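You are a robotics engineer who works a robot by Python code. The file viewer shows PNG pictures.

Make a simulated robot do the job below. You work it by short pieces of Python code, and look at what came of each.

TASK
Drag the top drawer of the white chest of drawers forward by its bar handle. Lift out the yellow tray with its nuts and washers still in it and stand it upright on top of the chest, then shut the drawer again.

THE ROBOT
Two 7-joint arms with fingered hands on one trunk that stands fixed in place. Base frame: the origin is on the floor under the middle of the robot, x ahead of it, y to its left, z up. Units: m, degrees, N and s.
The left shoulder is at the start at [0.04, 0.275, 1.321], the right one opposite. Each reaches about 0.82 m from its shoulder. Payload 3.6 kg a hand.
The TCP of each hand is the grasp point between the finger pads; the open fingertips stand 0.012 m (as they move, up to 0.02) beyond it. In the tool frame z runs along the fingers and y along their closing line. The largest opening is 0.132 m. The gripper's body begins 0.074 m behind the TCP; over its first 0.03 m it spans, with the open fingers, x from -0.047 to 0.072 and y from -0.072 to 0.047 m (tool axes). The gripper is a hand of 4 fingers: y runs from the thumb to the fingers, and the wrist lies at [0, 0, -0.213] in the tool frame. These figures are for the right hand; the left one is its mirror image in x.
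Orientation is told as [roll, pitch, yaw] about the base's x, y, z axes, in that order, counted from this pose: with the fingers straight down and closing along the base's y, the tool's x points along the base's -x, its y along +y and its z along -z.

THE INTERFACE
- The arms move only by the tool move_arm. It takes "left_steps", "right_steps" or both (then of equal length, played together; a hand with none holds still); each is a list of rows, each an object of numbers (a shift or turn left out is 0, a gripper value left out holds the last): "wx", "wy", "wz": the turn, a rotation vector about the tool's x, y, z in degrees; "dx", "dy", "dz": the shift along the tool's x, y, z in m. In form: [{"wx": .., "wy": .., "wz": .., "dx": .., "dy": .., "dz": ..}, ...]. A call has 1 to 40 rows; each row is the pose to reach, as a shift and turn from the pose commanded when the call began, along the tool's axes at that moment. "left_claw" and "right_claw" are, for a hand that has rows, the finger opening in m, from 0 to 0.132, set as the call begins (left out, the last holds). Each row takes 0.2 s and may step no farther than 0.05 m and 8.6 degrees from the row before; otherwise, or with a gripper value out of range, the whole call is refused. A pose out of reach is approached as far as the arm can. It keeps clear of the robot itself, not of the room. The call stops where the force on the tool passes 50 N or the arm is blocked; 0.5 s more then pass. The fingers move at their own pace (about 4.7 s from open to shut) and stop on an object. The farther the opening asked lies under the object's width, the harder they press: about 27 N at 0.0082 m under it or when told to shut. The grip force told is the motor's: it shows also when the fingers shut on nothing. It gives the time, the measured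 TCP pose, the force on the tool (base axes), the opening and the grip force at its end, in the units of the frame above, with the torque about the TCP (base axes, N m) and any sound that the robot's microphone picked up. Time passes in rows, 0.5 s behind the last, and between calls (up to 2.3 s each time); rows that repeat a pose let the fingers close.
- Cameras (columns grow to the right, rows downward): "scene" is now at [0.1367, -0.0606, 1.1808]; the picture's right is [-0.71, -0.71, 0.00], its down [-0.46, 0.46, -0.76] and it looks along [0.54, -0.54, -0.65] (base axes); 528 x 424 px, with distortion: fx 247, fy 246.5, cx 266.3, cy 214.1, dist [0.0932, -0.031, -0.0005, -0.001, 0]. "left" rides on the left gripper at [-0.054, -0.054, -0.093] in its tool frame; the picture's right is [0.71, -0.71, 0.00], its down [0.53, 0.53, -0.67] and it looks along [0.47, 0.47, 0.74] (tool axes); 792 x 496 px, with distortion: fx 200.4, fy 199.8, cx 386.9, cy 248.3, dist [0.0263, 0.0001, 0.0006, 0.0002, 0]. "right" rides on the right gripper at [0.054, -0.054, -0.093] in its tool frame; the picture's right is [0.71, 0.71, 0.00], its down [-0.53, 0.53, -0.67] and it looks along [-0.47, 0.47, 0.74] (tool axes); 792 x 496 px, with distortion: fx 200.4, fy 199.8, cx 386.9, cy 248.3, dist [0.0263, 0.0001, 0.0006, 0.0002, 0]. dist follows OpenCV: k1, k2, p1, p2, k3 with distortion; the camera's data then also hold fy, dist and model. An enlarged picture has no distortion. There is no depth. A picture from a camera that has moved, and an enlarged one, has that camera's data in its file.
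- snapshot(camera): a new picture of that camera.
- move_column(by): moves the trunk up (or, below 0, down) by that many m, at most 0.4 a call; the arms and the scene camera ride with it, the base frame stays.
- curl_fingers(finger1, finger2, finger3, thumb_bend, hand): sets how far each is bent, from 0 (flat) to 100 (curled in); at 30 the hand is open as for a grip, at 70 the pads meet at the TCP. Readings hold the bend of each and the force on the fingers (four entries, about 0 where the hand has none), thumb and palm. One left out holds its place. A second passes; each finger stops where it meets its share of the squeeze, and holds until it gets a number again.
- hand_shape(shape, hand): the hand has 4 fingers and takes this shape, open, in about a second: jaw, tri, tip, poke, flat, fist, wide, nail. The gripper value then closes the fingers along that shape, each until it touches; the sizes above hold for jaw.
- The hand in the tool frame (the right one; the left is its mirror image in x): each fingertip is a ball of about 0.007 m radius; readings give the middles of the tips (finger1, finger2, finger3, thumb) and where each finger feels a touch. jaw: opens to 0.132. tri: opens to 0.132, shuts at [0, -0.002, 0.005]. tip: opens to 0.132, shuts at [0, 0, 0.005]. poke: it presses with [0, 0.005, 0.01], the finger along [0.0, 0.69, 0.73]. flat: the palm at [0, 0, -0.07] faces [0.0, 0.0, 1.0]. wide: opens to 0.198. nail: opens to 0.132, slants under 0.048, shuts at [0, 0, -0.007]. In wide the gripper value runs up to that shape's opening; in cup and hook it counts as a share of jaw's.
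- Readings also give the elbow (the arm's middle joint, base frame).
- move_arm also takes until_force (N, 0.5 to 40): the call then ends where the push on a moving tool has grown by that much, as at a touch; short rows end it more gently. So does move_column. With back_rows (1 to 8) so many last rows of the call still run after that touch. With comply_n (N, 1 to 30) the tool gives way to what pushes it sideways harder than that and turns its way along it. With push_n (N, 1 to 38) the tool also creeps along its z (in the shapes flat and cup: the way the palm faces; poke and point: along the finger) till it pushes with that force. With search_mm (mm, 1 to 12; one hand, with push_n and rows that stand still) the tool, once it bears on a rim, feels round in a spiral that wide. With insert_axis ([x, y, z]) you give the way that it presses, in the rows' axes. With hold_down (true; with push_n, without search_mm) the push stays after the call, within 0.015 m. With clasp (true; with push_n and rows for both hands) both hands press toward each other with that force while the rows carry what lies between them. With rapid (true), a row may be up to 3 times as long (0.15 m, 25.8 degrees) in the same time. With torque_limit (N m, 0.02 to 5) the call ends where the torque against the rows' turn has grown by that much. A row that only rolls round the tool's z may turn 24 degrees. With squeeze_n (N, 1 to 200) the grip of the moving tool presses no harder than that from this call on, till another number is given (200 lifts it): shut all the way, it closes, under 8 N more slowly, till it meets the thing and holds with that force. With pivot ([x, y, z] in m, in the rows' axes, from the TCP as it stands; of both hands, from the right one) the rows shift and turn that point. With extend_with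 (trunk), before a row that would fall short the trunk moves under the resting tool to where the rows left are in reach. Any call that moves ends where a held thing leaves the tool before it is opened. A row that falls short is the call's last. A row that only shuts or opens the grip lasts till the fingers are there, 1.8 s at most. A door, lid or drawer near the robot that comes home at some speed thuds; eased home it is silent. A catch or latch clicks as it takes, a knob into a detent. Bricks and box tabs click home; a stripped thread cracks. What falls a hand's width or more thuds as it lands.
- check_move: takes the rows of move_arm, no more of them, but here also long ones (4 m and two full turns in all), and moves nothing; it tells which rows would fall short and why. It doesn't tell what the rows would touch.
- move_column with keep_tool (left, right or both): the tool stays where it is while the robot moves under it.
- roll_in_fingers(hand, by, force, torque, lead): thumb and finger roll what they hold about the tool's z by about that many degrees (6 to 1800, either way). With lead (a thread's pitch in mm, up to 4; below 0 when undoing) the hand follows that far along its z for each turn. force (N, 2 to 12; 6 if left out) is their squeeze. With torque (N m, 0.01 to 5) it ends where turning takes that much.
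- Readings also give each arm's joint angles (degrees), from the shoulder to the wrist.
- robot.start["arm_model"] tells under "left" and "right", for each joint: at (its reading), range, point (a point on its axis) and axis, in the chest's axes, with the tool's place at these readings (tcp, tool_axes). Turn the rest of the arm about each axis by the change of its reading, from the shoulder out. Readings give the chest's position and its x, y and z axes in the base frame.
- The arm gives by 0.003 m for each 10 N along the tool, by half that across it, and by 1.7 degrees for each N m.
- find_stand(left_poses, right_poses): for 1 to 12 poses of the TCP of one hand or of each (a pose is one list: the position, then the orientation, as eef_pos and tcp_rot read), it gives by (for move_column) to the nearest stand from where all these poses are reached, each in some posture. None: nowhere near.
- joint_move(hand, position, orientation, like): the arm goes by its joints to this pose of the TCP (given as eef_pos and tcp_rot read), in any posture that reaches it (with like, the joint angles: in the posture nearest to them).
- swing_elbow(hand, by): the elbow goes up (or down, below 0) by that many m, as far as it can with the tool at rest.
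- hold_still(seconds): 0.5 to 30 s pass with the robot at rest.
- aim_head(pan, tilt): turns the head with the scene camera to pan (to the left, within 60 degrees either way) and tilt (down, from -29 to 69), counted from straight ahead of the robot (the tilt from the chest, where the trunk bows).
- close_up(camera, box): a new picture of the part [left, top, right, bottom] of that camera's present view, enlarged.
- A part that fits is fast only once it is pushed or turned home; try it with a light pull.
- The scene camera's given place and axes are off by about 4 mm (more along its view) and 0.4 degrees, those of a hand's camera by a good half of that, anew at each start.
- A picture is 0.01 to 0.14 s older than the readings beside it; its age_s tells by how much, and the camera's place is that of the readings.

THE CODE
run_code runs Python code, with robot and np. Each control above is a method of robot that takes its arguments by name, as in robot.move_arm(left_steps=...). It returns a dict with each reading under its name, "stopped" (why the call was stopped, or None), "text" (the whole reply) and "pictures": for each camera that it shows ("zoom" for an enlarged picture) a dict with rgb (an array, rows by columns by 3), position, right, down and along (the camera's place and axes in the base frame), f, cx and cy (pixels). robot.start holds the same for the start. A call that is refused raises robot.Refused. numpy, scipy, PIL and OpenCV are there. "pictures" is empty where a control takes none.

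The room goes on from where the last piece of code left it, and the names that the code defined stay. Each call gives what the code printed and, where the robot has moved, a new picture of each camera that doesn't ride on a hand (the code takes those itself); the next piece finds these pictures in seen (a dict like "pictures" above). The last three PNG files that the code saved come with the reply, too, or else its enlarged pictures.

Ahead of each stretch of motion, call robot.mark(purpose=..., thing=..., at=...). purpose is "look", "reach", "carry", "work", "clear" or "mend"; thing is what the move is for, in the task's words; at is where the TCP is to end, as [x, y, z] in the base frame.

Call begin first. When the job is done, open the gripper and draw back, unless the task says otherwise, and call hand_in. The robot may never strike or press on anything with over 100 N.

Request:
begin()

```text
The code runs in /workdir/runs/start0.
time: 0.0
left_eef_pos: [0.4172, -0.0262, 1.1309]
left_tcp_rot: [-0.1, 0.0, 0.0]
left_ft_force: [-0.3, 0.7, -0.4]
left_moment: [-0.01, -0.02, 0.0]
left_gripper_width: 0.1318
left_gripper_force: 0.1
left_shape: jaw
left_bend: [30.0, 30.0, 30.0, 30.0]
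left_finger forces: [0.0, 0.0, 0.0, 0.0, 0.0, 0.0]
left_fingertips: [[-0.0725, 0.0, 0.0046], [-0.0002, 0.0733, 0.005], [0.0733, -0.0006, 0.0048], [0.0, -0.0725, 0.0059]]
left_joint angles: [104.7, 22.0, -87.6, 84.6, -73.0, 78.0, -9.5]
left_elbow: [0.342, 0.25, 1.3968]
right_eef_pos: [0.3129, -0.468, 1.0465]
right_tcp_rot: [0.0, 0.1, 0.1]
right_ft_force: [0.3, 0.4, 0.6]
right_moment: [-0.01, -0.02, 0.03]
right_gripper_width: 0.1321
right_gripper_force: 0.1
right_shape: jaw
right_bend: [30.0, 30.0, 30.0, 30.0]
right_finger forces: [0.0, 0.0, 0.0, 0.0, 0.0, 0.0]
right_fingertips: [[0.0717, 0.0004, 0.0043], [-0.0002, 0.072, 0.0044], [-0.0721, -0.0004, 0.0046], [0.0007, -0.0726, 0.0051]]
right_joint angles: [0.8, 84.9, -4.5, 120.7, -96.4, 89.3, 121.1]
right_elbow: [0.0516, -0.5914, 1.2668]
trunk travel left (down, up): [-0.573, 0.103]
chest position: [0.0004, 0.0003, 1.2959]
chest axes: [[1.0, 0.0002, -0.0033], [-0.0002, 1.0, 0.0001], [0.0033, -0.0001, 1.0]]
head pan, tilt: [-44.9, 40.3]
at 0 s; pictures: scene
```

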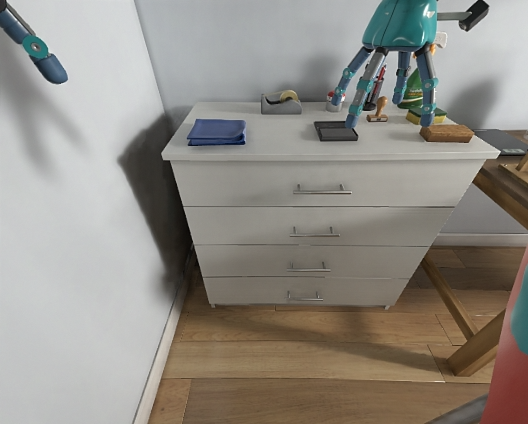

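```python
from PIL import Image
import json
print(robot.start.keys())
print(robot.start['arm_model'])
P=robot.start['pictures']['scene']
print({k:v for k,v in P.items() if k!='rgb'})
def save(p,name,s=1):
    im=Image.fromarray(p['rgb'])
    if s!=1: im=im.resize((im.width*s,im.height*s),Image.LANCZOS)
    im.save(name)
save(P,'scene0.png',3)
r=robot.snapshot(camera='right'); PR0=r['pictures']['right']; save(PR0,'r0.png',2)
r=robot.snapshot(camera='left'); PL0=r['pictures']['left']; save(PL0,'l0.png',2)
print({k:v for k,v in PR0.items() if k!='rgb'})
print({k:v for k,v in PL0.items() if k!='rgb'})
```

```text
dict_keys(['stopped', 'text', 'time', 'left_eef_pos', 'left_tcp_rot', 'left_ft_force', 'left_moment', 'left_gripper_width', 'left_gripper_force', 'left_shape', 'left_bend', 'left_finger forces', 'left_fingertips', 'left_joint angles', 'left_elbow', 'right_eef_pos', 'right_tcp_rot', 'right_ft_force', 'right_moment', 'right_gripper_width', 'right_gripper_force', 'right_shape', 'right_bend', 'right_finger forces', 'right_fingertips', 'right_joint angles', 'right_elbow', 'trunk travel left (down, up)', 'chest position', 'chest axes', 'head pan, tilt', 'pictures', 'arm_model'])
{'left': {'at': [104.71, 22.04, -87.56, 84.57, -73.04, 77.97, -9.48], 'range': [[-66.0, 170.0], [-23.0, 147.0], [-147.0, 147.0], [2.0, 144.0], [-164.0, 164.0], [-115.0, 115.0], [-172.0, 172.0]], 'point': [[0.0191, 0.2147, 0.0015], [0.0385, 0.2752, 0.0256], [0.1287, 0.2758, 0.0506], [0.3412, 0.2489, 0.1022], [0.3839, 0.1628, 0.0915], [0.4156, -0.0261, 0.0507], [0.4158, -0.0261, -0.0043]], 'axis': [[0.0002, -0.9554, -0.2955], [-0.2547, -0.2858, 0.9238], [-0.9635, -0.0061, -0.2675], [0.2579, 0.2447, -0.9347], [-0.1619, 0.9647, 0.2079], [0.9863, 0.1649, 0.0032], [-0.0032, 0.0, 1.0]], 'slides': [False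, False, False, False, False, False, False], 'tcp': [0.4163, -0.0261, -0.1621], 'tool_axes': [[-1.0, -0.0002, -0.0032], [-0.0002, 1.0, 0.0], [0.0032, 0.0, -1.0]]}, 'right': {'at': [0.77, 84.87, -4.54, 120.66, -96.43, 89.25, 121.11], 'range': [[-66.0, 170.0], [-23.0, 147.0], [-147.0, 147.0], [2.0, 144.0], [-164.0, 164.0], [-115.0, 115.0], [-172.0, 172.0]], 'point': [[0.0191, -0.2145, 0.0015], [0.0193, -0.2825, 0.0015], [0.0198, -0.3757, -0.0068], [0.05, -0.5929, -0.0283], [0.1439, -0.5701, -0.0325], [0.3114, -0.4687, -0.0345], [0.3116, -0.4688, -0.0895]], 'axis': [[-0.0002, -0.9553, 0.2956], [-0.9999, -0.004, -0.0136], [0.0052, -0.996, -0.0894], [0.066, -0.0889, 0.9939], [0.8556, 0.5175, -0.0106], [-0.5175, 0.8557, -0.0018], [0.003, -0.0002, -1.0]], 'slides': [False, False, False, False, False, False, False], 'tcp': [0.3121, -0.4688, -0.2474], 'tool_axes': [[-1.0, -0.0009, -0.003], [-0.0009, 1.0, -0.0002], [0.003, -0.0002, -1.0]]}}
{'position': array([ 0.1367, -0.0606,  1.1808]), 'right': array([-7.054e-01, -7.088e-01,  5.000e-04]), 'down': array([-0.4588,  0.4561, -0.7626]), 'along': array([ 0.5403, -0.5382, -0.6469]), 'f': 247.0, 'cx': 266.3, 'cy': 214.1, 'fy': 246.5, 'dist': array([ 0.0932, -0.031 , -0.0005, -0.001 ,  0.    ]), 'model': 'radial', 'age_s': 0.028}
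{'position': array([ 0.2596, -0.5208,  1.1384]), 'right': array([-0.7078,  0.7064,  0.002 ]), 'down': array([0.5268, 0.5259, 0.6678]), 'along': array([ 0.4707,  0.4737, -0.7443]), 'f': 200.4, 'cx': 386.9, 'cy': 248.3, 'fy': 199.8, 'dist': array([0.0263, 0.0001, 0.0006, 0.0002, 0.    ]), 'model': 'radial', 'age_s': 0.027}
{'position': array([ 0.4712, -0.0783,  1.2221]), 'right': array([-7.071e-01, -7.071e-01, -2.000e-04]), 'down': array([-0.5257,  0.5255,  0.669 ]), 'along': array([-0.4728,  0.4731, -0.7433]), 'f': 200.4, 'cx': 386.9, 'cy': 248.3, 'fy': 199.8, 'dist': array([0.0263, 0.0001, 0.0006, 0.0002, 0.    ]), 'model': 'radial', 'age_s': 0.021}
at 0 s; pictures: scene0.png, r0.png, l0.png
```

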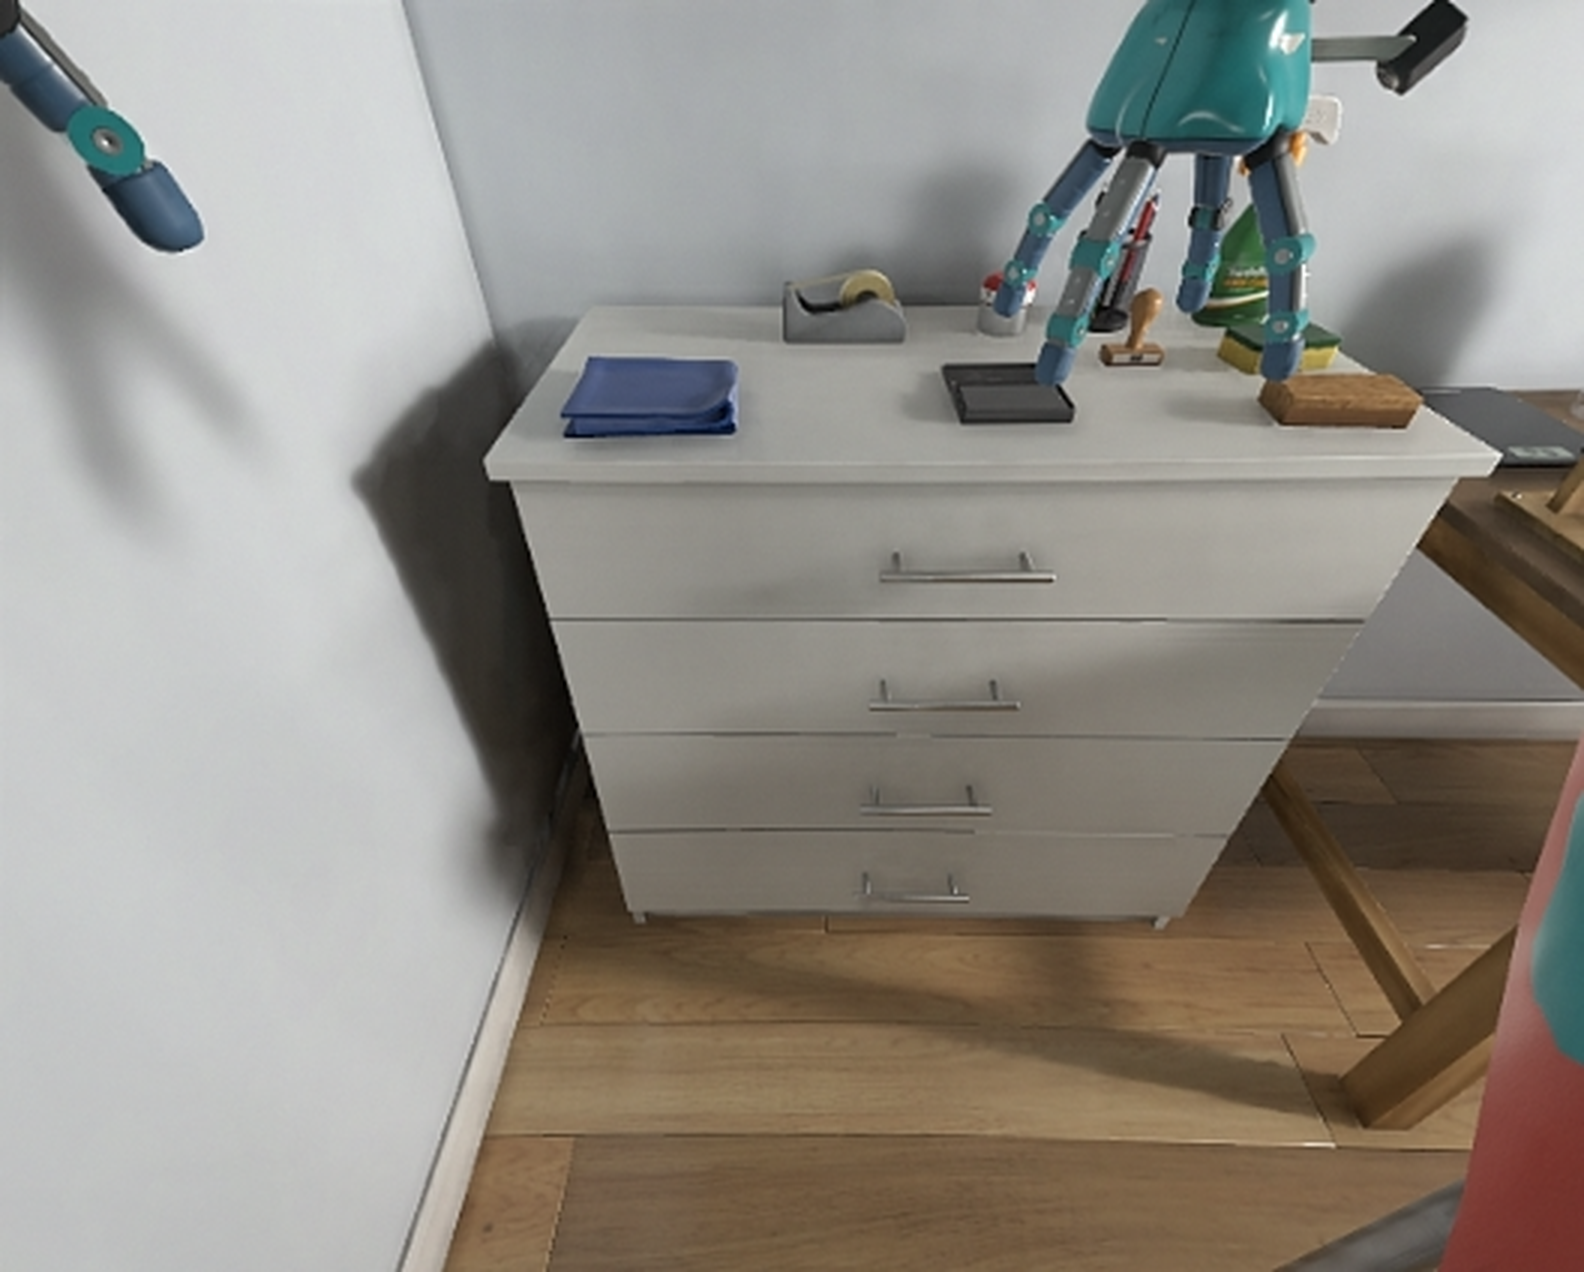

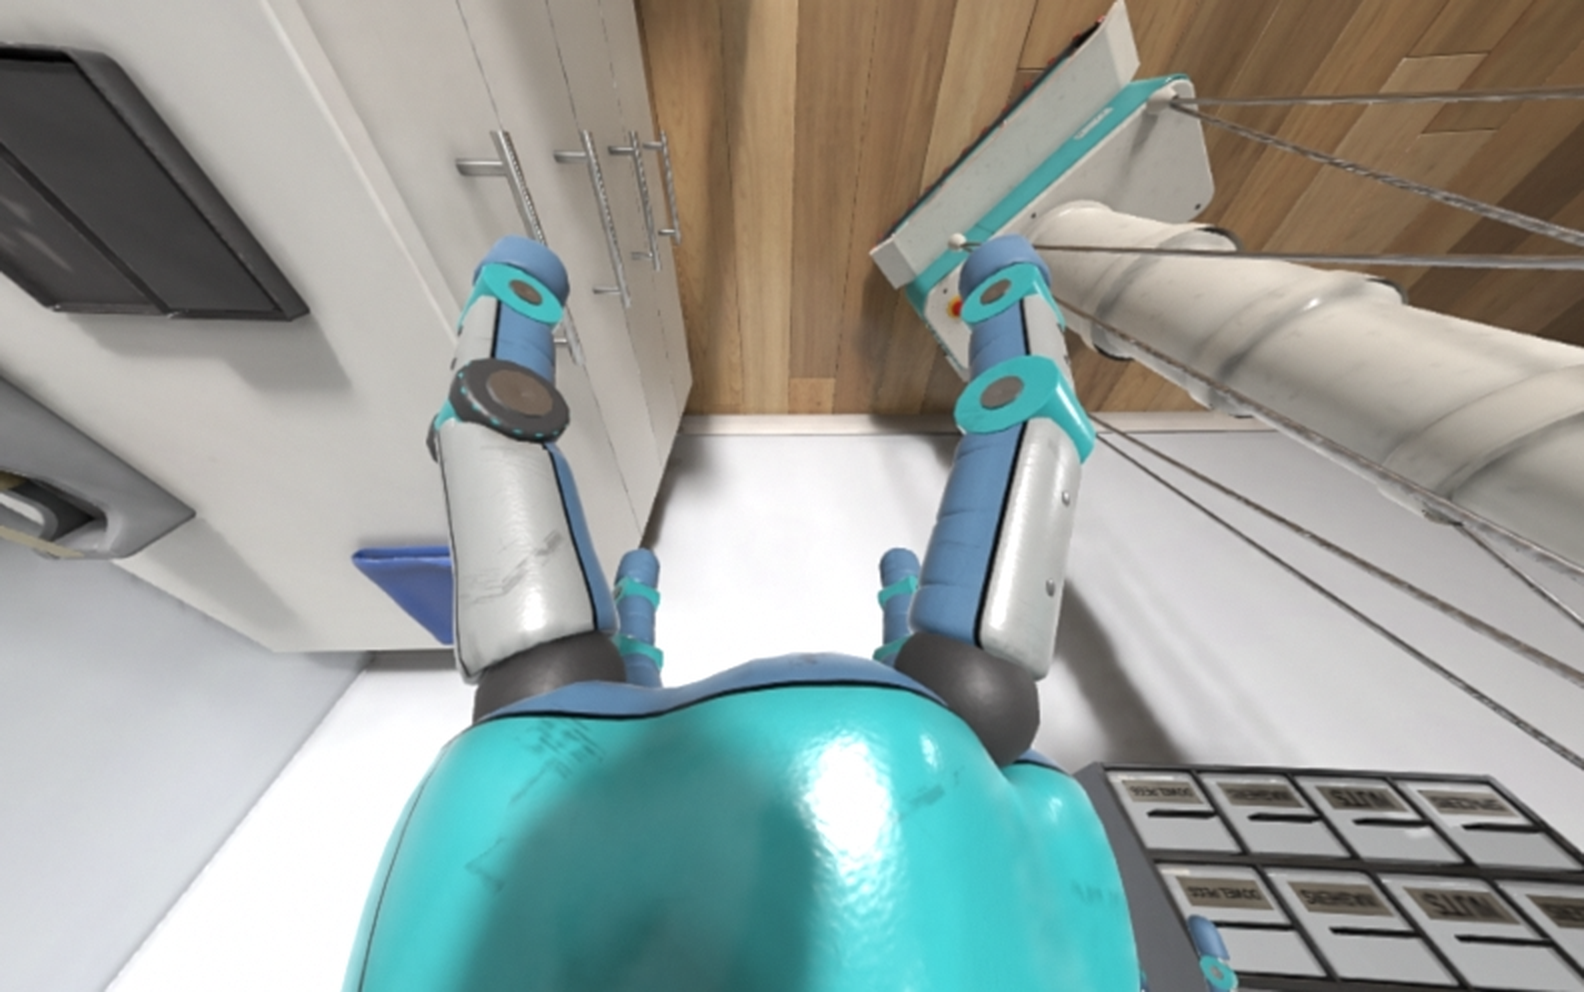

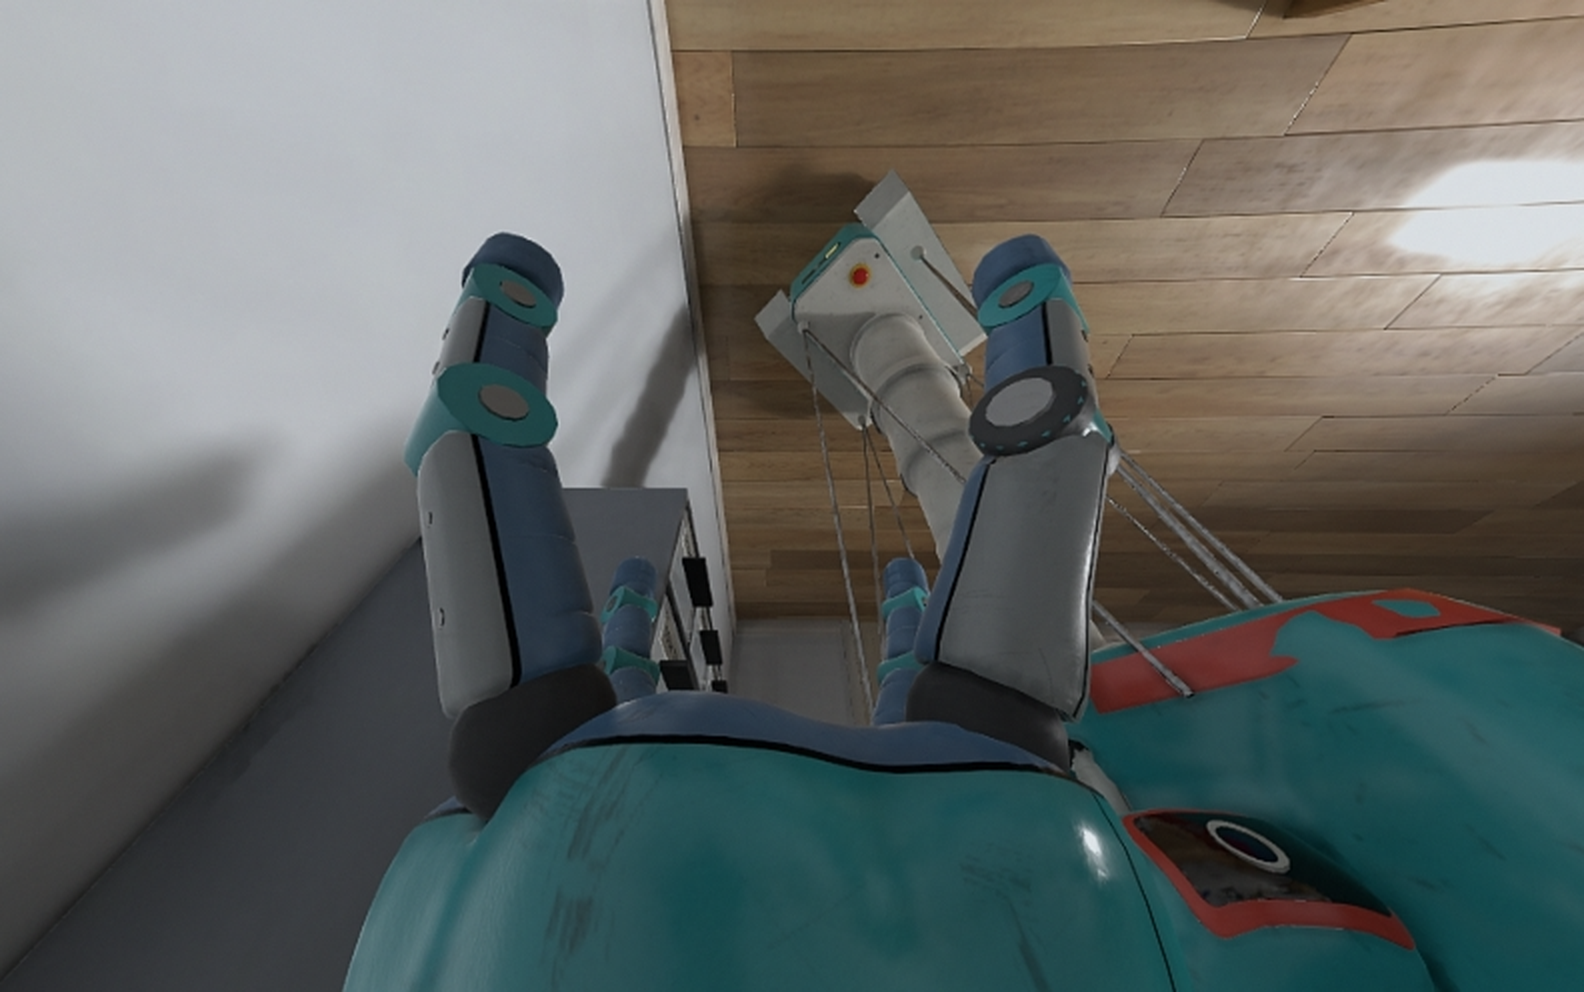

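```python
import cv2
from scipy.spatial.transform import Rotation as Rot
def ray(P,u,v):
    K=np.array([[P['f'],0,P['cx']],[0,P.get('fy',P['f']),P['cy']],[0,0,1.]])
    if 'dist' in P and P['dist'] is not None:
        x=cv2.undistortPointsIter(np.array([[[u,v]]],float),K,np.array(P['dist'],float),None,None,(3,100,1e-9))[0,0]
    else: x=np.array([(u-K[0,2])/K[0,0],(v-K[1,2])/K[1,1]])
    d=np.array(P['right'])*x[0]+np.array(P['down'])*x[1]+np.array(P['along'])
    return np.array(P['position']),d/np.linalg.norm(d)
def proj(P,X):
    X=np.atleast_2d(np.array(X,float))
    Rm=np.array([P['right'],P['down'],P['along']]); c=(X-P['position'])@Rm.T
    K=np.array([[P['f'],0,P['cx']],[0,P.get('fy',P['f']),P['cy']],[0,0,1.]])
    d=np.array(P['dist'],float) if P.get('dist') is not None else np.zeros(5)
    return cv2.projectPoints(c,np.zeros(3),np.zeros(3),K,d)[0][:,0]
def onz(P,u,v,z):
    o,d=ray(P,u,v); return o+d*(z-o[2])/d[2]
def onplane(P,u,v,n,c):
    o,d=ray(P,u,v); n=np.array(n); return o+d*(c-o@n)/(d@n)
def tri(*rs):
    A=np.zeros((3,3));b=np.zeros(3)
    for o,d in rs:
        M=np.eye(3)-np.outer(d,d);A+=M;b+=M@o
    X=np.linalg.solve(A,b)
    return X,[round(float(np.linalg.norm(np.cross(X-o,d))),4) for o,d in rs]
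np.set_printoptions(precision=4,suppress=True)
def zoom(cam,box,name):
    r=robot.close_up(camera=cam,box=box); p=r['pictures']['zoom']; save(p,name); print(name,p['rgb'].shape,{k:v for k,v in p.items() if k!='rgb'}); return p
Z1=zoom('scene',[280,160,368,230],'z1.png')
Z2=zoom('right',[210,45,370,205],'z2.png')
Z3=zoom('scene',[150,60,350,190],'z3.png')
```

```text
z1.png (425, 528, 3) {'position': array([ 0.1367, -0.0606,  1.1808]), 'right': array([-0.7054, -0.7088,  0.0005]), 'down': array([-0.4588,  0.4561, -0.7626]), 'along': array([ 0.5403, -0.5382, -0.6469]), 'f': 1500.9, 'cx': -82.3, 'cy': 327.9, 'age_s': 0.028}
z2.png (498, 792, 3) {'position': array([ 0.2596, -0.5208,  1.1384]), 'right': array([-0.7078,  0.7064,  0.002 ]), 'down': array([0.5268, 0.5259, 0.6678]), 'along': array([ 0.4707,  0.4737, -0.7443]), 'f': 638.3, 'cx': 698.4, 'cy': 634.1, 'age_s': 0.027}
z3.png (425, 528, 3) {'position': array([ 0.1367, -0.0606,  1.1808]), 'right': array([-0.7054, -0.7088,  0.0005]), 'down': array([-0.4588,  0.4561, -0.7626]), 'along': array([ 0.5403, -0.5382, -0.6469]), 'f': 662.7, 'cx': 305.6, 'cy': 444.9, 'age_s': 0.028}
at 0 s; pictures: z1.png, z2.png, z3.png
```

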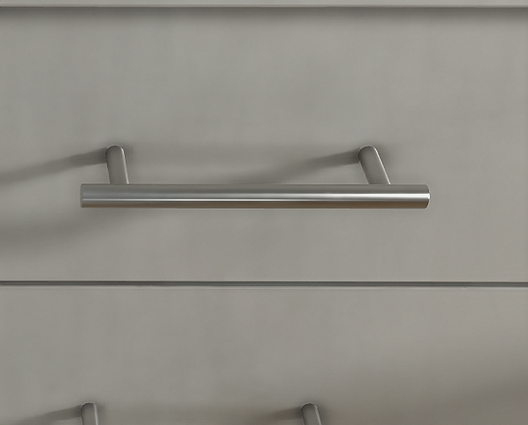

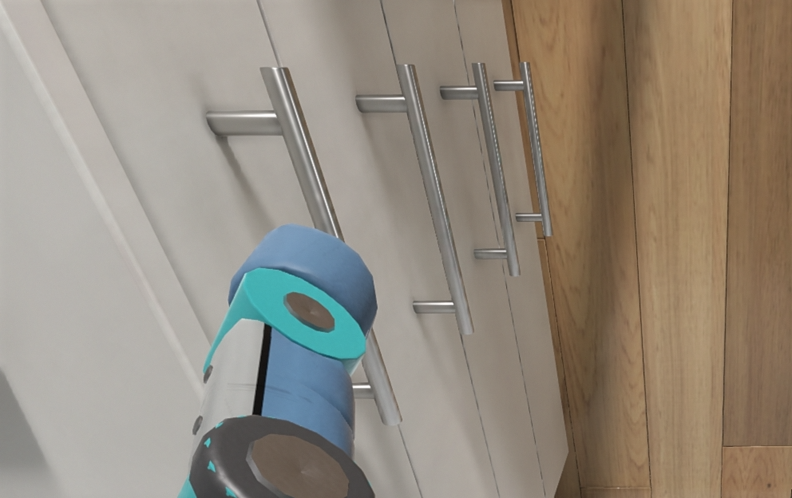

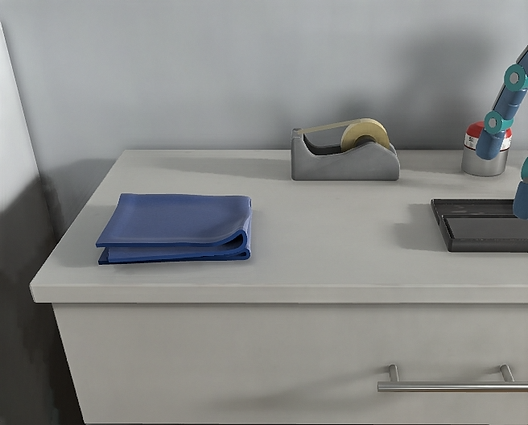

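```python
U=np.array([-1,-1,0])/2**.5; N=np.array([1,-1,0])/2**.5; Zv=np.array([0,0,1.])
C=np.array([U,N,Zv])   # chest coords = C@X
def cc(X): return C@np.array(X)
def bb(c): return C.T@np.array(c)
for nm,a,b in [('bar right',(429,196),(274,68)),('bar left',(81,196),(392,421)),('post r foot',(368,154),(211,123))]:
    X,e=tri(ray(Z1,*a),ray(Z2,*b)); print(nm,X,cc(X),e)
P0=P
for nm,a,b in [('bar2 right',(1020/3,705/3),(405.5,65)),('bar2 left',(869/3,705/3),(467,333)),('bar3 right',(991/3,810/3),(478.5,63.5)),('bar3 left',(861/3,809/3),(515.5,275)),('bar4 right',(969/3,898/3),(525,62.5))]:
    X,e=tri(ray(P0,*a),ray(Z2,*b)); print(nm,X,cc(X),e)
for nm,a,b in [('top back left',(124,150),(273/2,651/2)),('tape front left bottom',(293,181),(195/2,514/2)),('cloth back left',(121,194),(447/2,645/2)),('cloth back right',(251,196),(355/2,553/2)),('pad front left bottom',(449,252),(308/2,314/2))]:
    X,e=tri(ray(Z3,*a),ray(PR0,*b)); print(nm,X,cc(X),e)
for a in [(640/3,922/3),(1160/3,927/3)]: print(cc(onz(P0,*a,0)))
```

```text
bar right [ 0.387  -0.6508  0.764 ] [0.1865 0.7338 0.764 ] [0.0051, 0.0051]
bar left [ 0.5051 -0.5371  0.7601] [0.0227 0.7369 0.7601] [0.0021, 0.0021]
post r foot [ 0.4278 -0.6639  0.7626] [0.167  0.772  0.7626] [0.0044, 0.0044]
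bar2 right [ 0.3875 -0.6532  0.587 ] [0.1878 0.7359 0.587 ] [0.0061, 0.0061]
bar2 left [ 0.5066 -0.5374  0.5827] [0.0218 0.7382 0.5827] [0.0038, 0.0038]
bar3 right [ 0.3893 -0.6552  0.3925] [0.1881 0.7386 0.3925] [0.0058, 0.0058]
bar3 left [ 0.5064 -0.538   0.3918] [0.0224 0.7385 0.3918] [0.0043, 0.0043]
bar4 right [ 0.3892 -0.6565  0.1842] [0.189  0.7394 0.1842] [0.0064, 0.0064]
top back left [ 1.0945 -0.6195  0.8648] [-0.3359  1.212   0.8648] [0.0017, 0.0017]
tape front left bottom [ 0.8004 -0.6969  0.8721] [-0.0732  1.0587  0.8721] [0.0006, 0.0006]
cloth back left [ 0.8644 -0.4714  0.8925] [-0.2779  0.9446  0.8925] [0.0018, 0.0018]
cloth back right [ 0.7592 -0.5886  0.8845] [-0.1206  0.953   0.8845] [0.0047, 0.0047]
pad front left bottom [ 0.518  -0.66    0.8736] [0.1004 0.833  0.8736] [0.0028, 0.0028]
[-0.3223  0.8006  0.    ]
[0.5458 0.8001 0.    ]
at 0 s; pictures: none, as the robot has not moved
```

```python
zt=0.872
for nm,a in [('top FL',(485/3,460/3)),('top FR',(1501/3,456/3)),('top BL',(592/3,307/3)),('cloth FL',(565/3,437/3)),('cloth FR',(737/3,434/3)),('tape FL',(784/3,342/3)),('tape FR',(905/3,342/3)),('pad FL',(960/3,423/3)),('pad FR',(1074/3,421/3)),('pad BL',(943/3,377/3)),('block FL',(1283/3,427/3)),('stamp',(1104/3,365/3))]:
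    print(nm,cc(onz(P0,*a,zt)))
for nm,a in [('dr TL',(511/3,482/3)),('dr BL',(551/3,619/3)),('dr BR',(1363/3,621/3)),('dr TR',(1457/3,480/3)),('d2 BL',(583/3,735/3))]:
    print(nm,cc(onplane(P0,*a,N,0.773)))
print('wall', cc(onz(P0,450/3,1260/3,0)), cc(onz(P0,540/3,950/3,0)))
print('table leg', cc(onz(P0,1370/3,1128/3,0)), cc(onz(P0,1340/3,1085/3,0)))
def ortho(P,z,ur,nr,s=1500):
    us=np.arange(ur[0],ur[1],1/s); ns=np.arange(nr[1],nr[0],-1/s)
    uu,nn=np.meshgrid(us,ns); X=np.stack([uu,nn,np.full_like(uu,z)],-1).reshape(-1,3)@C
    px=proj(P,X).reshape(uu.shape+(2,)).astype(np.float32)
    im=cv2.remap(P['rgb'],px[...,0],px[...,1],cv2.INTER_CUBIC)
    im=np.ascontiguousarray(im)
    for u in np.arange(np.ceil(ur[0]*20)/20,ur[1],0.05):
        x=int((u-ur[0])*s); cv2.line(im,(x,0),(x,10),(255,0,0),1); cv2.putText(im,'%.2f'%u,(x-15,22),0,0.35,(255,0,0),1)
    for n in np.arange(np.ceil(nr[0]*20)/20,nr[1],0.05):
        y=int((nr[1]-n)*s); cv2.line(im,(0,y),(10,y),(255,0,0),1); cv2.putText(im,'%.2f'%n,(12,y+4),0,0.35,(255,0,0),1)
    return im
Image.fromarray(ortho(P0,zt,(-0.4,0.65),(0.7,1.25),1200)).save('o.png')
```

```text
top FL [-0.3317  0.7516  0.872 ]
top FR [0.5417 0.75   0.872 ]
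top BL [-0.328   1.1857  0.872 ]
cloth FL [-0.2738  0.8002  0.872 ]
cloth FR [-0.1142  0.8107  0.872 ]
tape FL [-0.0736  1.0625  0.872 ]
tape FR [0.0716 1.0617 0.872 ]
pad FL [0.1016 0.8345 0.872 ]
pad FR [0.2111 0.836  0.872 ]
pad BL [0.1015 0.9517 0.872 ]
block FL [0.3951 0.8147 0.872 ]
stamp [0.2822 0.9797 0.872 ]
dr TL [-0.3239  0.773   0.8394]
dr BL [-0.3232  0.773   0.6758]
dr BR [0.5384 0.773  0.6741]
dr TR [0.5403 0.773  0.8374]
d2 BL [-0.3232  0.773   0.4913]
wall [-0.4741  0.3751  0.    ] [-0.4753  0.755   0.    ]
table leg [0.7149 0.5212 0.    ] [0.7045 0.5726 0.    ]
at 0 s; pictures: o.png
```

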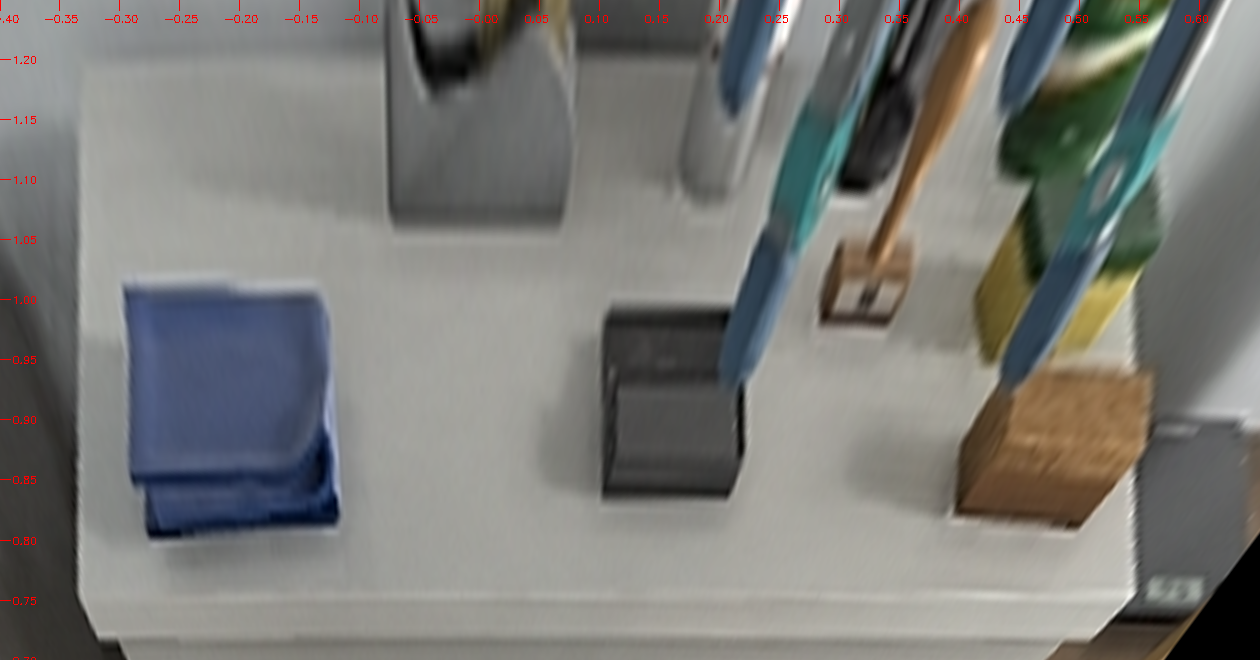

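```python
X,e=tri(ray(PR0,1103/2,765/2),ray(PL0,687/2,490/2)); print('wall cabinet corner',cc(X),e)
R0=np.diag([-1.,1,-1])
def R_of(rpy): return Rot.from_euler('xyz',rpy,degrees=True).as_matrix()@R0
def rpy_of(R): return Rot.from_matrix(R@R0.T).as_euler('xyz',degrees=True)
def rv(axis,deg): return Rot.from_rotvec(np.array(axis,float)*np.radians(deg)).as_matrix()
def pose_of(r,h='right'): return np.array(r[h+'_eef_pos']),R_of(r[h+'_tcp_rot'])
def rows_from(cur,poses):
    p0,Ra=cur; out=[]
    for p,R in poses:
        d=Ra.T@(np.array(p)-p0); w=np.degrees(Rot.from_matrix(Ra.T@R).as_rotvec())
        out.append(dict(dx=float(d[0]),dy=float(d[1]),dz=float(d[2]),wx=float(w[0]),wy=float(w[1]),wz=float(w[2])))
    return out
def slerp(Ra,Rb,t): return Ra@Rot.from_rotvec(Rot.from_matrix(Ra.T@Rb).as_rotvec()*t).as_matrix()
def bez(pts,t):
    pts=[np.array(p,float) for p in pts]
    while len(pts)>1: pts=[a*(1-t)+b*t for a,b in zip(pts[:-1],pts[1:])]
    return pts[0]
def ease(t,a=0.3):
    v=1/(1-a)
    if t<a: return v*t*t/(2*a)
    if t>1-a: return 1-v*(1-t)**2/(2*a)
    return v*(t-a/2)
def path(cur,ctrl,Rb,n,r0=0,r1=1,a=0.3):
    out=[]
    for i in range(1,n+1):
        s=ease(i/n,a); out.append((bez([cur[0]]+list(ctrl),s),slerp(cur[1],Rb,float(np.clip((s-r0)/(r1-r0),0,1)))))
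    return out
def maxstep(cur,poses):
    a=[cur]+poses
    return max(np.linalg.norm(x[0]-y[0]) for x,y in zip(a[:-1],a[1:])),max(np.degrees(Rot.from_matrix(x[1].T@y[1]).magnitude()) for x,y in zip(a[:-1],a[1:]))
def show(r,h='right'):
    print('stopped:',r['stopped'],'t',r['time'],'chest coords',cc(r[h+'_eef_pos']))
    print('\n'.join(l for l in r['text'].split('\n') if not l.startswith('left_' if h=='right' else 'right_')))
cur=pose_of(robot.start)
bar=np.array([0.105,0.736,0.762])
for th in (15,20,25,30):
    Rg=rv(U,90-th)@R0; zax=Rg[:,2]
    g=bb(bar)+0.009*zax; pre=g-0.07*zax
    ps=path(cur,[pre-0.07*zax,pre],Rg,14)
    print(th,cc(zax),rpy_of(Rg),maxstep(cur,ps))
    ps2=ps+[(g,Rg)]+[(g-N*d,Rg) for d in np.arange(0.04,0.37,0.04)]
    print(robot.check_move(right_steps=rows_from(cur,ps2))['text'])
```

```text
wall cabinet corner [-0.3419  0.1891  0.9968] [0.0027, 0.0027]
15 [ 0.      0.9659 -0.2588] [-69.2464 -43.0795  30.4892] (np.float64(0.041163373896386635), np.float64(7.660279001730623))
right hand would fall short: row 7, 8, 9, 10, 11, 12, 13, 14, 15, 16, 17, 18, 19, 20, 21, 22, 23, 24 (row 7: joint 5 at its end (1 is at the shoulder); short by 0.01 m and 2.0 degrees; another posture of the arm reaches the last pose; with extend_with the robot looks for a place from which the rows are in reach)
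right fingertips at the last pose, as now bent (base frame): [[0.156, -0.377, 0.71], [0.228, -0.305, 0.71], [0.247, -0.324, 0.808], [0.174, -0.396, 0.809]]
20 [-0.      0.9397 -0.342 ] [-62.7637 -41.6411  26.1183] (np.float64(0.039981040150063485), np.float64(7.150075753480719))
right hand would fall short: row 8, 9, 10, 11, 12, 13, 14, 15, 16, 17, 18, 19, 20, 21, 22, 23, 24 (row 8: joint 5 at its end (1 is at the shoulder); short by 0.026 m and 7.0 degrees; another posture of the arm reaches the last pose; with extend_with the robot looks for a place from which the rows are in reach)
right fingertips at the last pose, as now bent (base frame): [[0.153, -0.374, 0.71], [0.225, -0.302, 0.71], [0.25, -0.327, 0.805], [0.177, -0.399, 0.806]]
25 [-0.      0.9063 -0.4226] [-56.5968 -39.8557  22.0902] (np.float64(0.03889736056815722), np.float64(6.639872615916983))
right hand would fall short: row 8, 9, 10, 11, 12, 13, 14, 15, 16, 17, 18, 19, 20, 21, 22, 23, 24 (row 8: joint 5 at its end (1 is at the shoulder); short by 0.015 m and 4.0 degrees; another posture of the arm reaches the last pose; with extend_with the robot looks for a place from which the rows are in reach)
right fingertips at the last pose, as now bent (base frame): [[0.15, -0.371, 0.71], [0.222, -0.299, 0.71], [0.252, -0.329, 0.803], [0.18, -0.402, 0.803]]
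30 [-0.     0.866 -0.5  ] [-50.7685 -37.7612  18.4349] (np.float64(0.037929370674119056), np.float64(6.129669617072558))
right hand would fall short: row 8, 9, 10, 11, 12, 13, 14, 15, 16, 17, 18, 19, 20, 21, 22, 23, 24 (row 8: joint 5 at its end (1 is at the shoulder); short by 0.003 m and 1.0 degrees; another posture of the arm reaches the last pose; with extend_with the robot looks for a place from which the rows are in reach)
right fingertips at the last pose, as now bent (base frame): [[0.147, -0.367, 0.711], [0.219, -0.296, 0.711], [0.255, -0.332, 0.8], [0.182, -0.404, 0.8]]
at 0 s; pictures: scene
```

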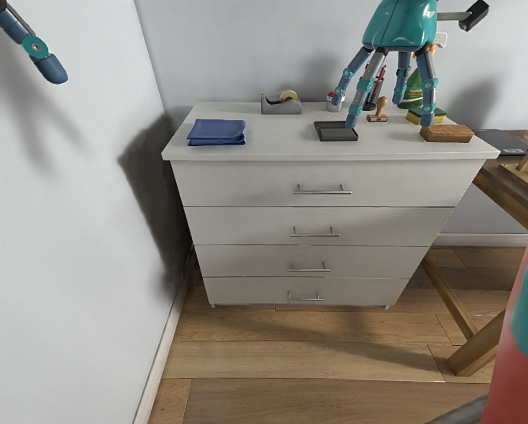

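```python
from scipy.optimize import least_squares
AM=robot.start['arm_model']
chest_p=np.array(robot.start['chest position']); chest_R=np.array(robot.start['chest axes']).T
def fk(q,h='right',cp=None,full=False):
    m=AM[h]; cp=chest_p if cp is None else cp
    R=np.eye(3); t=np.zeros(3); pts=[]
    for i in range(7):
        a=np.array(m['axis'][i]); a/=np.linalg.norm(a); p=np.array(m['point'][i])
        pts.append(chest_R@(R@p+t)+cp)
        Ri=cv2.Rodrigues(a*np.radians(q[i]-m['at'][i]))[0]
        t=R@(p-Ri@p)+t; R=R@Ri
    T=np.array(m['tool_axes']).T
    out=(chest_R@(R@np.array(m['tcp'])+t)+cp, chest_R@R@T)
    return out+(pts,) if full else out
q0=np.array(robot.start['right_joint angles'])
print(fk(q0))
lo,hi=np.array(AM['right']['range']).T
def ik(p,R,qs,w=1e-3,cp=None,qref=None):
    qref=qs if qref is None else qref
    def f(q):
        a,B=fk(q,cp=cp)
        return np.r_[(a-p)*100,cv2.Rodrigues(R.T@B)[0].ravel()*20,(q-qref)*w]
    s=least_squares(f,np.clip(qs,lo+.1,hi-.1),bounds=(lo,hi),max_nfev=60)
    return s.x,np.linalg.norm(s.fun[:6])
for th in (20,30,45):
  for roll in (0,90,-90):
    Rg=rv(U,90-th)@R0@rv([0,0,1],roll); zax=Rg[:,2]; g=bb(bar)+0.009*zax
    print('th',th,'roll',roll,'cam dir',cc(Rg@np.array([.707,-.707,0])))
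    for seed in ([10,30,0,50,-150,50,120],[10,30,0,50,-40,-40,40],[10,30,-40,50,-90,-40,100]):
        q,e=ik(g,Rg,np.array(seed,float)); 
        q2,e2=ik(g-0.15*N,Rg,q); q3,e3=ik(g-0.3*N,Rg,q2)
        print('  ',q.round(),round(e,2),cc(fk(q,full=True)[2][3]).round(2),q3.round(),round(e3,2),cc(fk(q3,full=True)[2][3]).round(2))
```

```text
(array([ 0.3118, -0.4683,  1.0479]), array([[-1.    , -0.002 , -0.0001],
       [-0.002 ,  1.    , -0.0006],
       [ 0.0001, -0.0006, -1.    ]]))
th 20 roll 0 cam dir [0.9998 0.     0.    ]
   [  16.    3.   50.   46. -164.  -12.   21.] 0.0 [0.13 0.31 1.  ] [ -31.  -23.   15.   86. -143.  -24.    6.] 0.0 [0.18 0.05 1.03]
   [ 10.  30. -25.  46. -64. -40.  -7.] 0.0 [0.23 0.37 1.03] [-21.  22. -40.  87. -73. -72. -15.] 0.0 [0.33 0.21 1.02]
   [ 11.  32. -29.  46. -61. -42.  -6.] 0.0 [0.23 0.38 1.03] [-16.  28. -50.  87. -66. -81. -12.] 0.0 [0.33 0.25 1.02]
th 20 roll 90 cam dir [ 0.     -0.342  -0.9396]
   [  14.    5.   44.   46. -148.  -13.  100.] 0.0 [0.14 0.31 1.  ] [ -32.  -19.    9.   86. -131.  -27.   88.] 0.0 [0.2  0.05 1.03]
   [  9.  27. -16.  46. -70. -37.  81.] 0.0 [0.22 0.36 1.02] [-22.  21. -39.  87. -74. -71.  75.] 0.0 [0.33 0.2  1.02]
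   [ 10.  30. -26.  46. -63. -40.  83.] 0.0 [0.23 0.37 1.03] [-16.  28. -49.  87. -66. -80.  78.] 0.0 [0.33 0.25 1.02]
th 20 roll -90 cam dir [0.     0.342  0.9396]
   [  47.   32. -147.   45. -164.   59.  131.] 0.49 [0.12 0.46 1.11] [  42.   22. -140.   87. -164.  111.  138.] 0.0 [0.1  0.41 1.07]
   [ 14.  36. -43.  46. -51. -47. -91.] 0.0 [0.23 0.4  1.05] [-11.  32. -58.  87. -60. -87. -98.] 0.0 [0.32 0.28 1.02]
   [ 10.  30. -24.  46. -64. -40. -97.] 0.01 [0.23 0.37 1.03] [ -19.   25.  -45.   87.  -69.  -77. -103.] 0.0 [0.33 0.23 1.02]
th 30 roll 0 cam dir [ 0.9998 -0.     -0.    ]
   [  42.   48.  -99.   52. -164.   47.  172.] 5.11 [0.18 0.49 1.14] [  32.   45.  -93.  101. -164.   97.  172.] 11.02 [0.21 0.46 1.1 ]
   [ 10.  38. -32.  55. -36. -40. -23.] 0.0 [0.25 0.39 1.05] [-17.  32. -48.  96. -54. -77. -19.] 0.0 [0.34 0.26 1.03]
   [  9.  35. -25.  55. -39. -38. -27.] 0.0 [0.25 0.38 1.04] [-17.  32. -49.  96. -54. -77. -19.] 0.0 [0.34 0.26 1.03]
th 30 roll 90 cam dir [ 0.     -0.4999 -0.8659]
   [  22.   -2.   67.   56. -164.    6.   95.] 0.0 [0.1  0.31 1.01] [-33. -23.  12.  95. -98. -16.  51.] 0.0 [0.18 0.04 1.03]
   [  7.  28.  -9.  55. -46. -32.  52.] 0.0 [0.24 0.36 1.02] [-24.  24. -37.  96. -61. -67.  65.] 0.0 [0.34 0.21 1.02]
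   [ 11.  38. -33.  55. -36. -40.  68.] 0.0 [0.25 0.4  1.05] [-20.  28. -43.  96. -57. -72.  68.] 0.0 [0.34 0.24 1.03]
th 30 roll -90 cam dir [0.     0.4999 0.8659]
   [  53.   37. -147.   54. -164.   51.  130.] 0.7 [0.12 0.48 1.14] [  47.   26. -141.   96. -164.  104.  139.] 0.0 [0.09 0.44 1.09]
   [  17.   45.  -55.   56.  -27.  -46. -100.] 0.0 [0.25 0.43 1.08] [ -3.  41. -69.  97. -41. -90. -97.] 0.0 [0.32 0.34 1.04]
   [  10.   37.  -29.   55.  -38.  -39. -115.] 0.0 [0.25 0.39 1.05] [ -17.   32.  -48.   96.  -54.  -77. -109.] 0.0 [0.34 0.26 1.03]
th 45 roll 0 cam dir [ 0.9998 -0.      0.    ]
   [  41.   55.  -98.   60. -164.   37.  172.] 1.29 [0.21 0.5  1.16] [  27.   53.  -88.  107. -164.   85.  172.] 7.39 [0.25 0.47 1.12]
   [ 16.  48. -45.  61.  -1. -40. -38.] 0.0 [0.27 0.44 1.09] [ -9.  44. -57. 106. -28. -79. -19.] 0.0 [0.35 0.33 1.06]
   [  41.   55.  -98.   60. -164.   37.  172.] 1.29 [0.21 0.5  1.16] [  27.   53.  -88.  107. -164.   85.  172.] 7.39 [0.25 0.47 1.12]
th 45 roll 90 cam dir [ 0.    -0.707 -0.707]
   [   7.   32.    1.   58. -164.   33.  172.] 3.73 [0.25 0.38 1.04] [ -33.  -23.   23.  103. -164.   19.  120.] 4.23 [0.19 0.04 1.03]
   [  7.  28.  -1.  60. -10. -37.  14.] 0.0 [0.24 0.36 1.03] [-30.  17. -21. 105. -42. -57.  38.] 0.0 [0.34 0.16 1.02]
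   [ 14.  46. -40.  61.  -2. -40.  48.] 0.0 [0.27 0.43 1.08] [ -8.  45. -58. 106. -28. -80.  72.] 0.0 [0.35 0.34 1.06]
th 45 roll -90 cam dir [0.    0.707 0.707]
   [  59.   43. -147.   60. -164.   34.  126.] 0.42 [0.12 0.51 1.18] [  55.   30. -145.  105. -164.   88.  142.] 0.0 [0.08 0.47 1.13]
   [ 26.  -1.  70.  61. -14. -28. 120.] 0.0 [0.08 0.33 1.02] [-32. -23.  13. 105. -35. -28. 168.] 0.0 [0.18 0.04 1.03]
   [  59.   43. -147.   60. -164.   34.  126.] 0.42 [0.12 0.51 1.18] [  55.   30. -145.  105. -164.   88.  142.] 0.0 [0.08 0.47 1.13]
at 0 s; pictures: none, as the robot has not moved
```

```python
th=22
Rg=rv(U,90-th)@R0; zax=Rg[:,2]; g=bb(bar)+0.009*zax; pre=g-0.085*zax
qp,e=ik(pre,Rg,np.array([0,35,-25,65,-64,-50,-5.])); print(qp,e,cc(pre),rpy_of(Rg))
for s in np.linspace(0,1,11):
    p,R,pts=fk(q0+(qp-q0)*s,full=True)
    tips=np.array([cc(p+R@np.array(t)) for t in [[.079,0,.012],[0,.079,.012],[-.079,0,.012],[0,-.079,.012]]])
    print(round(s,1),cc(p).round(3),cc(R[:,2]).round(2),'max n',tips[:,1].max().round(3),'min z',tips[:,2].min().round(3),'elbow',cc(pts[3]).round(2))
```

```text
[ -4.5198  34.1339 -25.6171  77.5253 -50.5404 -52.9954 -24.6414] 0.00010135542518523534 [0.105  0.6655 0.7905] [-60.2572 -40.9665  24.4637]
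0.0 [0.111 0.552 1.048] [ 0.  0. -1.] max n 0.608 min z 1.036 elbow [0.38 0.45 1.27]
0.1 [0.057 0.547 1.023] [-0.28 -0.09 -0.96] max n 0.609 min z 0.993 elbow [0.38 0.45 1.24]
0.2 [0.008 0.551 1.011] [-0.53 -0.12 -0.84] max n 0.617 min z 0.969 elbow [0.38 0.44 1.21]
0.3 [-0.031  0.567  1.006] [-0.73 -0.07 -0.68] max n 0.637 min z 0.947 elbow [0.37 0.44 1.18]
0.4 [-0.056  0.594  1.   ] [-0.86  0.06 -0.51] max n 0.667 min z 0.931 elbow [0.37 0.43 1.16]
0.5 [-0.064  0.627  0.989] [-0.9   0.24 -0.36] max n 0.703 min z 0.913 elbow [0.36 0.41 1.13]
0.6 [-0.054  0.661  0.968] [-0.85  0.45 -0.26] max n 0.735 min z 0.888 elbow [0.35 0.4  1.11]
0.7 [-0.029  0.687  0.934] [-0.72  0.66 -0.23] max n 0.755 min z 0.855 elbow [0.34 0.39 1.09]
0.8 [0.009 0.7   0.89 ] [-0.52  0.82 -0.25] max n 0.755 min z 0.813 elbow [0.33 0.37 1.07]
0.9 [0.055 0.694 0.84 ] [-0.27  0.91 -0.3 ] max n 0.735 min z 0.77 elbow [0.32 0.35 1.05]
1.0 [0.105 0.666 0.79 ] [-0.    0.93 -0.37] max n 0.698 min z 0.734 elbow [0.3  0.33 1.03]
at 0 s; pictures: none, as the robot has not moved
```

```python
pre1=g-0.17*zax
qp,e=ik(pre1,Rg,np.array([-15,35,-20,85,-64,-50,-5.])); print(qp,e,cc(pre1),rpy_of(Rg))
for s in np.linspace(0,1,11):
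    p,R,pts=fk(q0+(qp-q0)*s,full=True)
    tips=np.array([cc(p+R@np.array(t)) for t in [[.079,0,.012],[0,.079,.012],[-.079,0,.012],[0,-.079,.012]]])
    print(round(s,1),cc(p).round(3),cc(R[:,2]).round(2),'max n',tips[:,1].max().round(3),'min z',tips[:,2].min().round(3),'elbow',cc(pts[3]).round(2))
ps=[fk(q0+(qp-q0)*s) for s in np.linspace(0,1,21)[1:]]+[(g-d*zax,Rg) for d in (0.13,0.09,0.05,0.0)]+[(g-N*d,Rg) for d in np.arange(0.04,0.37,0.04)]
print(maxstep(cur,ps))
print(robot.check_move(right_steps=rows_from(cur,ps))['text'])
```

```text
[-15.8657  31.5506 -24.6314  96.5942 -53.1676 -61.2459 -32.4368] 0.00015100593689050323 [0.105  0.5867 0.8223] [-60.2572 -40.9665  24.4637]
0.0 [0.111 0.552 1.048] [ 0.  0. -1.] max n 0.608 min z 1.036 elbow [0.38 0.45 1.27]
0.1 [0.055 0.535 1.02 ] [-0.29 -0.1  -0.95] max n 0.598 min z 0.989 elbow [0.38 0.45 1.24]
0.2 [0.003 0.526 1.008] [-0.55 -0.15 -0.82] max n 0.593 min z 0.964 elbow [0.38 0.44 1.21]
0.3 [-0.038  0.529  1.006] [-0.76 -0.11 -0.65] max n 0.6 min z 0.945 elbow [0.38 0.43 1.18]
0.4 [-0.064  0.545  1.006] [-0.89  0.01 -0.46] max n 0.62 min z 0.934 elbow [0.38 0.41 1.15]
0.5 [-0.073  0.57   1.002] [-0.94  0.2  -0.29] max n 0.647 min z 0.924 elbow [0.38 0.39 1.13]
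0.6 [-0.063  0.598  0.987] [-0.89  0.42 -0.19] max n 0.674 min z 0.907 elbow [0.37 0.37 1.1 ]
0.7 [-0.037  0.621  0.959] [-0.75  0.64 -0.15] max n 0.689 min z 0.879 elbow [0.36 0.35 1.08]
0.8 [0.003 0.63  0.919] [-0.54  0.82 -0.18] max n 0.686 min z 0.842 elbow [0.36 0.33 1.06]
0.9 [0.053 0.62  0.871] [-0.28  0.92 -0.27] max n 0.661 min z 0.801 elbow [0.35 0.3  1.04]
1.0 [0.105 0.587 0.822] [-0.    0.93 -0.37] max n 0.619 min z 0.766 elbow [0.34 0.27 1.03]
(np.float64(0.050000000000000024), np.float64(10.764133872586251))
every row is in reach
right fingertips at the last pose, as now bent (base frame): [[0.152, -0.373, 0.71], [0.224, -0.301, 0.71], [0.251, -0.328, 0.804], [0.178, -0.4, 0.805]]
at 0 s; pictures: scene
```

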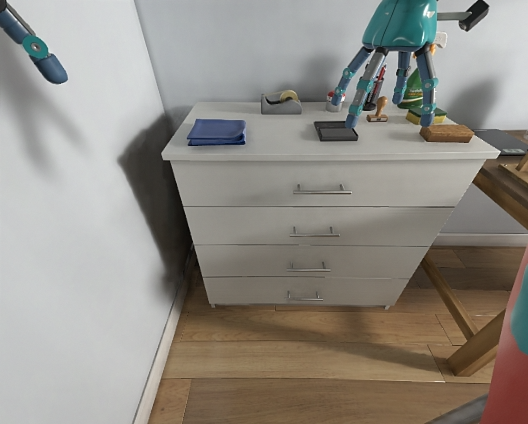

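```python
robot.mark(purpose='reach',thing='bar handle of the top drawer',at=[float(x) for x in g])
r=robot.joint_move(hand='right',position=[float(x) for x in pre1],orientation=[float(x) for x in rpy_of(Rg)],like=[float(x) for x in qp])
show(r)
cur=pose_of(r)
if r['stopped'] is None and np.linalg.norm(cur[0]-pre1)<0.01:
    ps=path(cur,[g-0.055*zax],Rg,9)
    r=robot.move_arm(right_steps=rows_from(cur,ps),right_claw=0.065); show(r)
    cmd=ps[-1]
PR1=robot.snapshot(camera='right')['pictures']['right']; save(PR1,'r1.png',2)
Z4=zoom('scene',[270,150,380,240],'z4.png')
```

```text
stopped: None t 4.5 chest coords [0.1052 0.5886 0.8232]
time: 4.5
right_eef_pos: [0.3418, -0.4906, 0.8232]
right_tcp_rot: [-60.0, -41.0, 24.6]
right_ft_force: [0.3, -0.4, 0.1]
right_moment: [0.01, -0.02, 0.0]
right_gripper_width: 0.1322
right_gripper_force: 0.1
right_shape: jaw
right_bend: [30.0, 30.0, 30.0, 30.0]
right_finger forces: [0.0, 0.0, 0.0, 0.0, 0.0, 0.1]
right_fingertips: [[0.0717, 0.0004, 0.0043], [-0.0002, 0.072, 0.0044], [-0.0721, -0.0004, 0.0046], [0.0007, -0.0726, 0.0051]]
right_joint angles: [-16.6, 31.1, -23.6, 97.3, -53.2, -60.3, -33.4]
right_elbow: [-0.0457, -0.4287, 1.03]
trunk travel left (down, up): [-0.573, 0.103]
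chest position: [0.0002, 0.0003, 1.2964]
chest axes: [[1.0, 0.0001, -0.0031], [-0.0001, 1.0, 0.0001], [0.0031, -0.0001, 1.0]]
head pan, tilt: [-44.9, 40.3]
stopped: None t 7.5 chest coords [0.1057 0.6911 0.7781]
time: 7.5
right_eef_pos: [0.4139, -0.5634, 0.7781]
right_tcp_rot: [-60.6, -41.0, 24.5]
right_ft_force: [-0.2, -1.3, 0.3]
right_moment: [-0.03, -0.02, 0.04]
right_gripper_width: 0.0648
right_gripper_force: 0.1
right_shape: jaw
right_bend: [51.0, 51.0, 51.0, 50.0]
right_finger forces: [0.1, 0.0, 0.0, 0.1, 0.0, 0.1]
right_fingertips: [[0.0396, -0.0011, 0.0055], [-0.0001, 0.0402, 0.0054], [-0.0385, 0.0002, 0.0047], [-0.0001, -0.0381, 0.0049]]
right_joint angles: [-1.7, 31.5, -21.7, 69.6, -54.3, -47.3, -23.1]
right_elbow: [0.0377, -0.4358, 1.0265]
right joints allow a turn about the tool's z of: [220.0, -210.0]
trunk travel left (down, up): [-0.573, 0.103]
chest position: [0.0004, 0.0003, 1.2963]
chest axes: [[1.0, 0.0001, -0.0033], [-0.0001, 1.0, 0.0001], [0.0033, -0.0001, 1.0]]
head pan, tilt: [-44.9, 40.3]
z4.png (425, 528, 3) {'position': array([ 0.1367, -0.0606,  1.1813]), 'right': array([-0.7056, -0.7087,  0.0005]), 'down': array([-0.4587,  0.4562, -0.7626]), 'along': array([ 0.5402, -0.5382, -0.6469]), 'f': 1169.4, 'cx': -9.4, 'cy': 302.1, 'age_s': 0.038}
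at 7 s; pictures: scene, r1.png, z4.png
```

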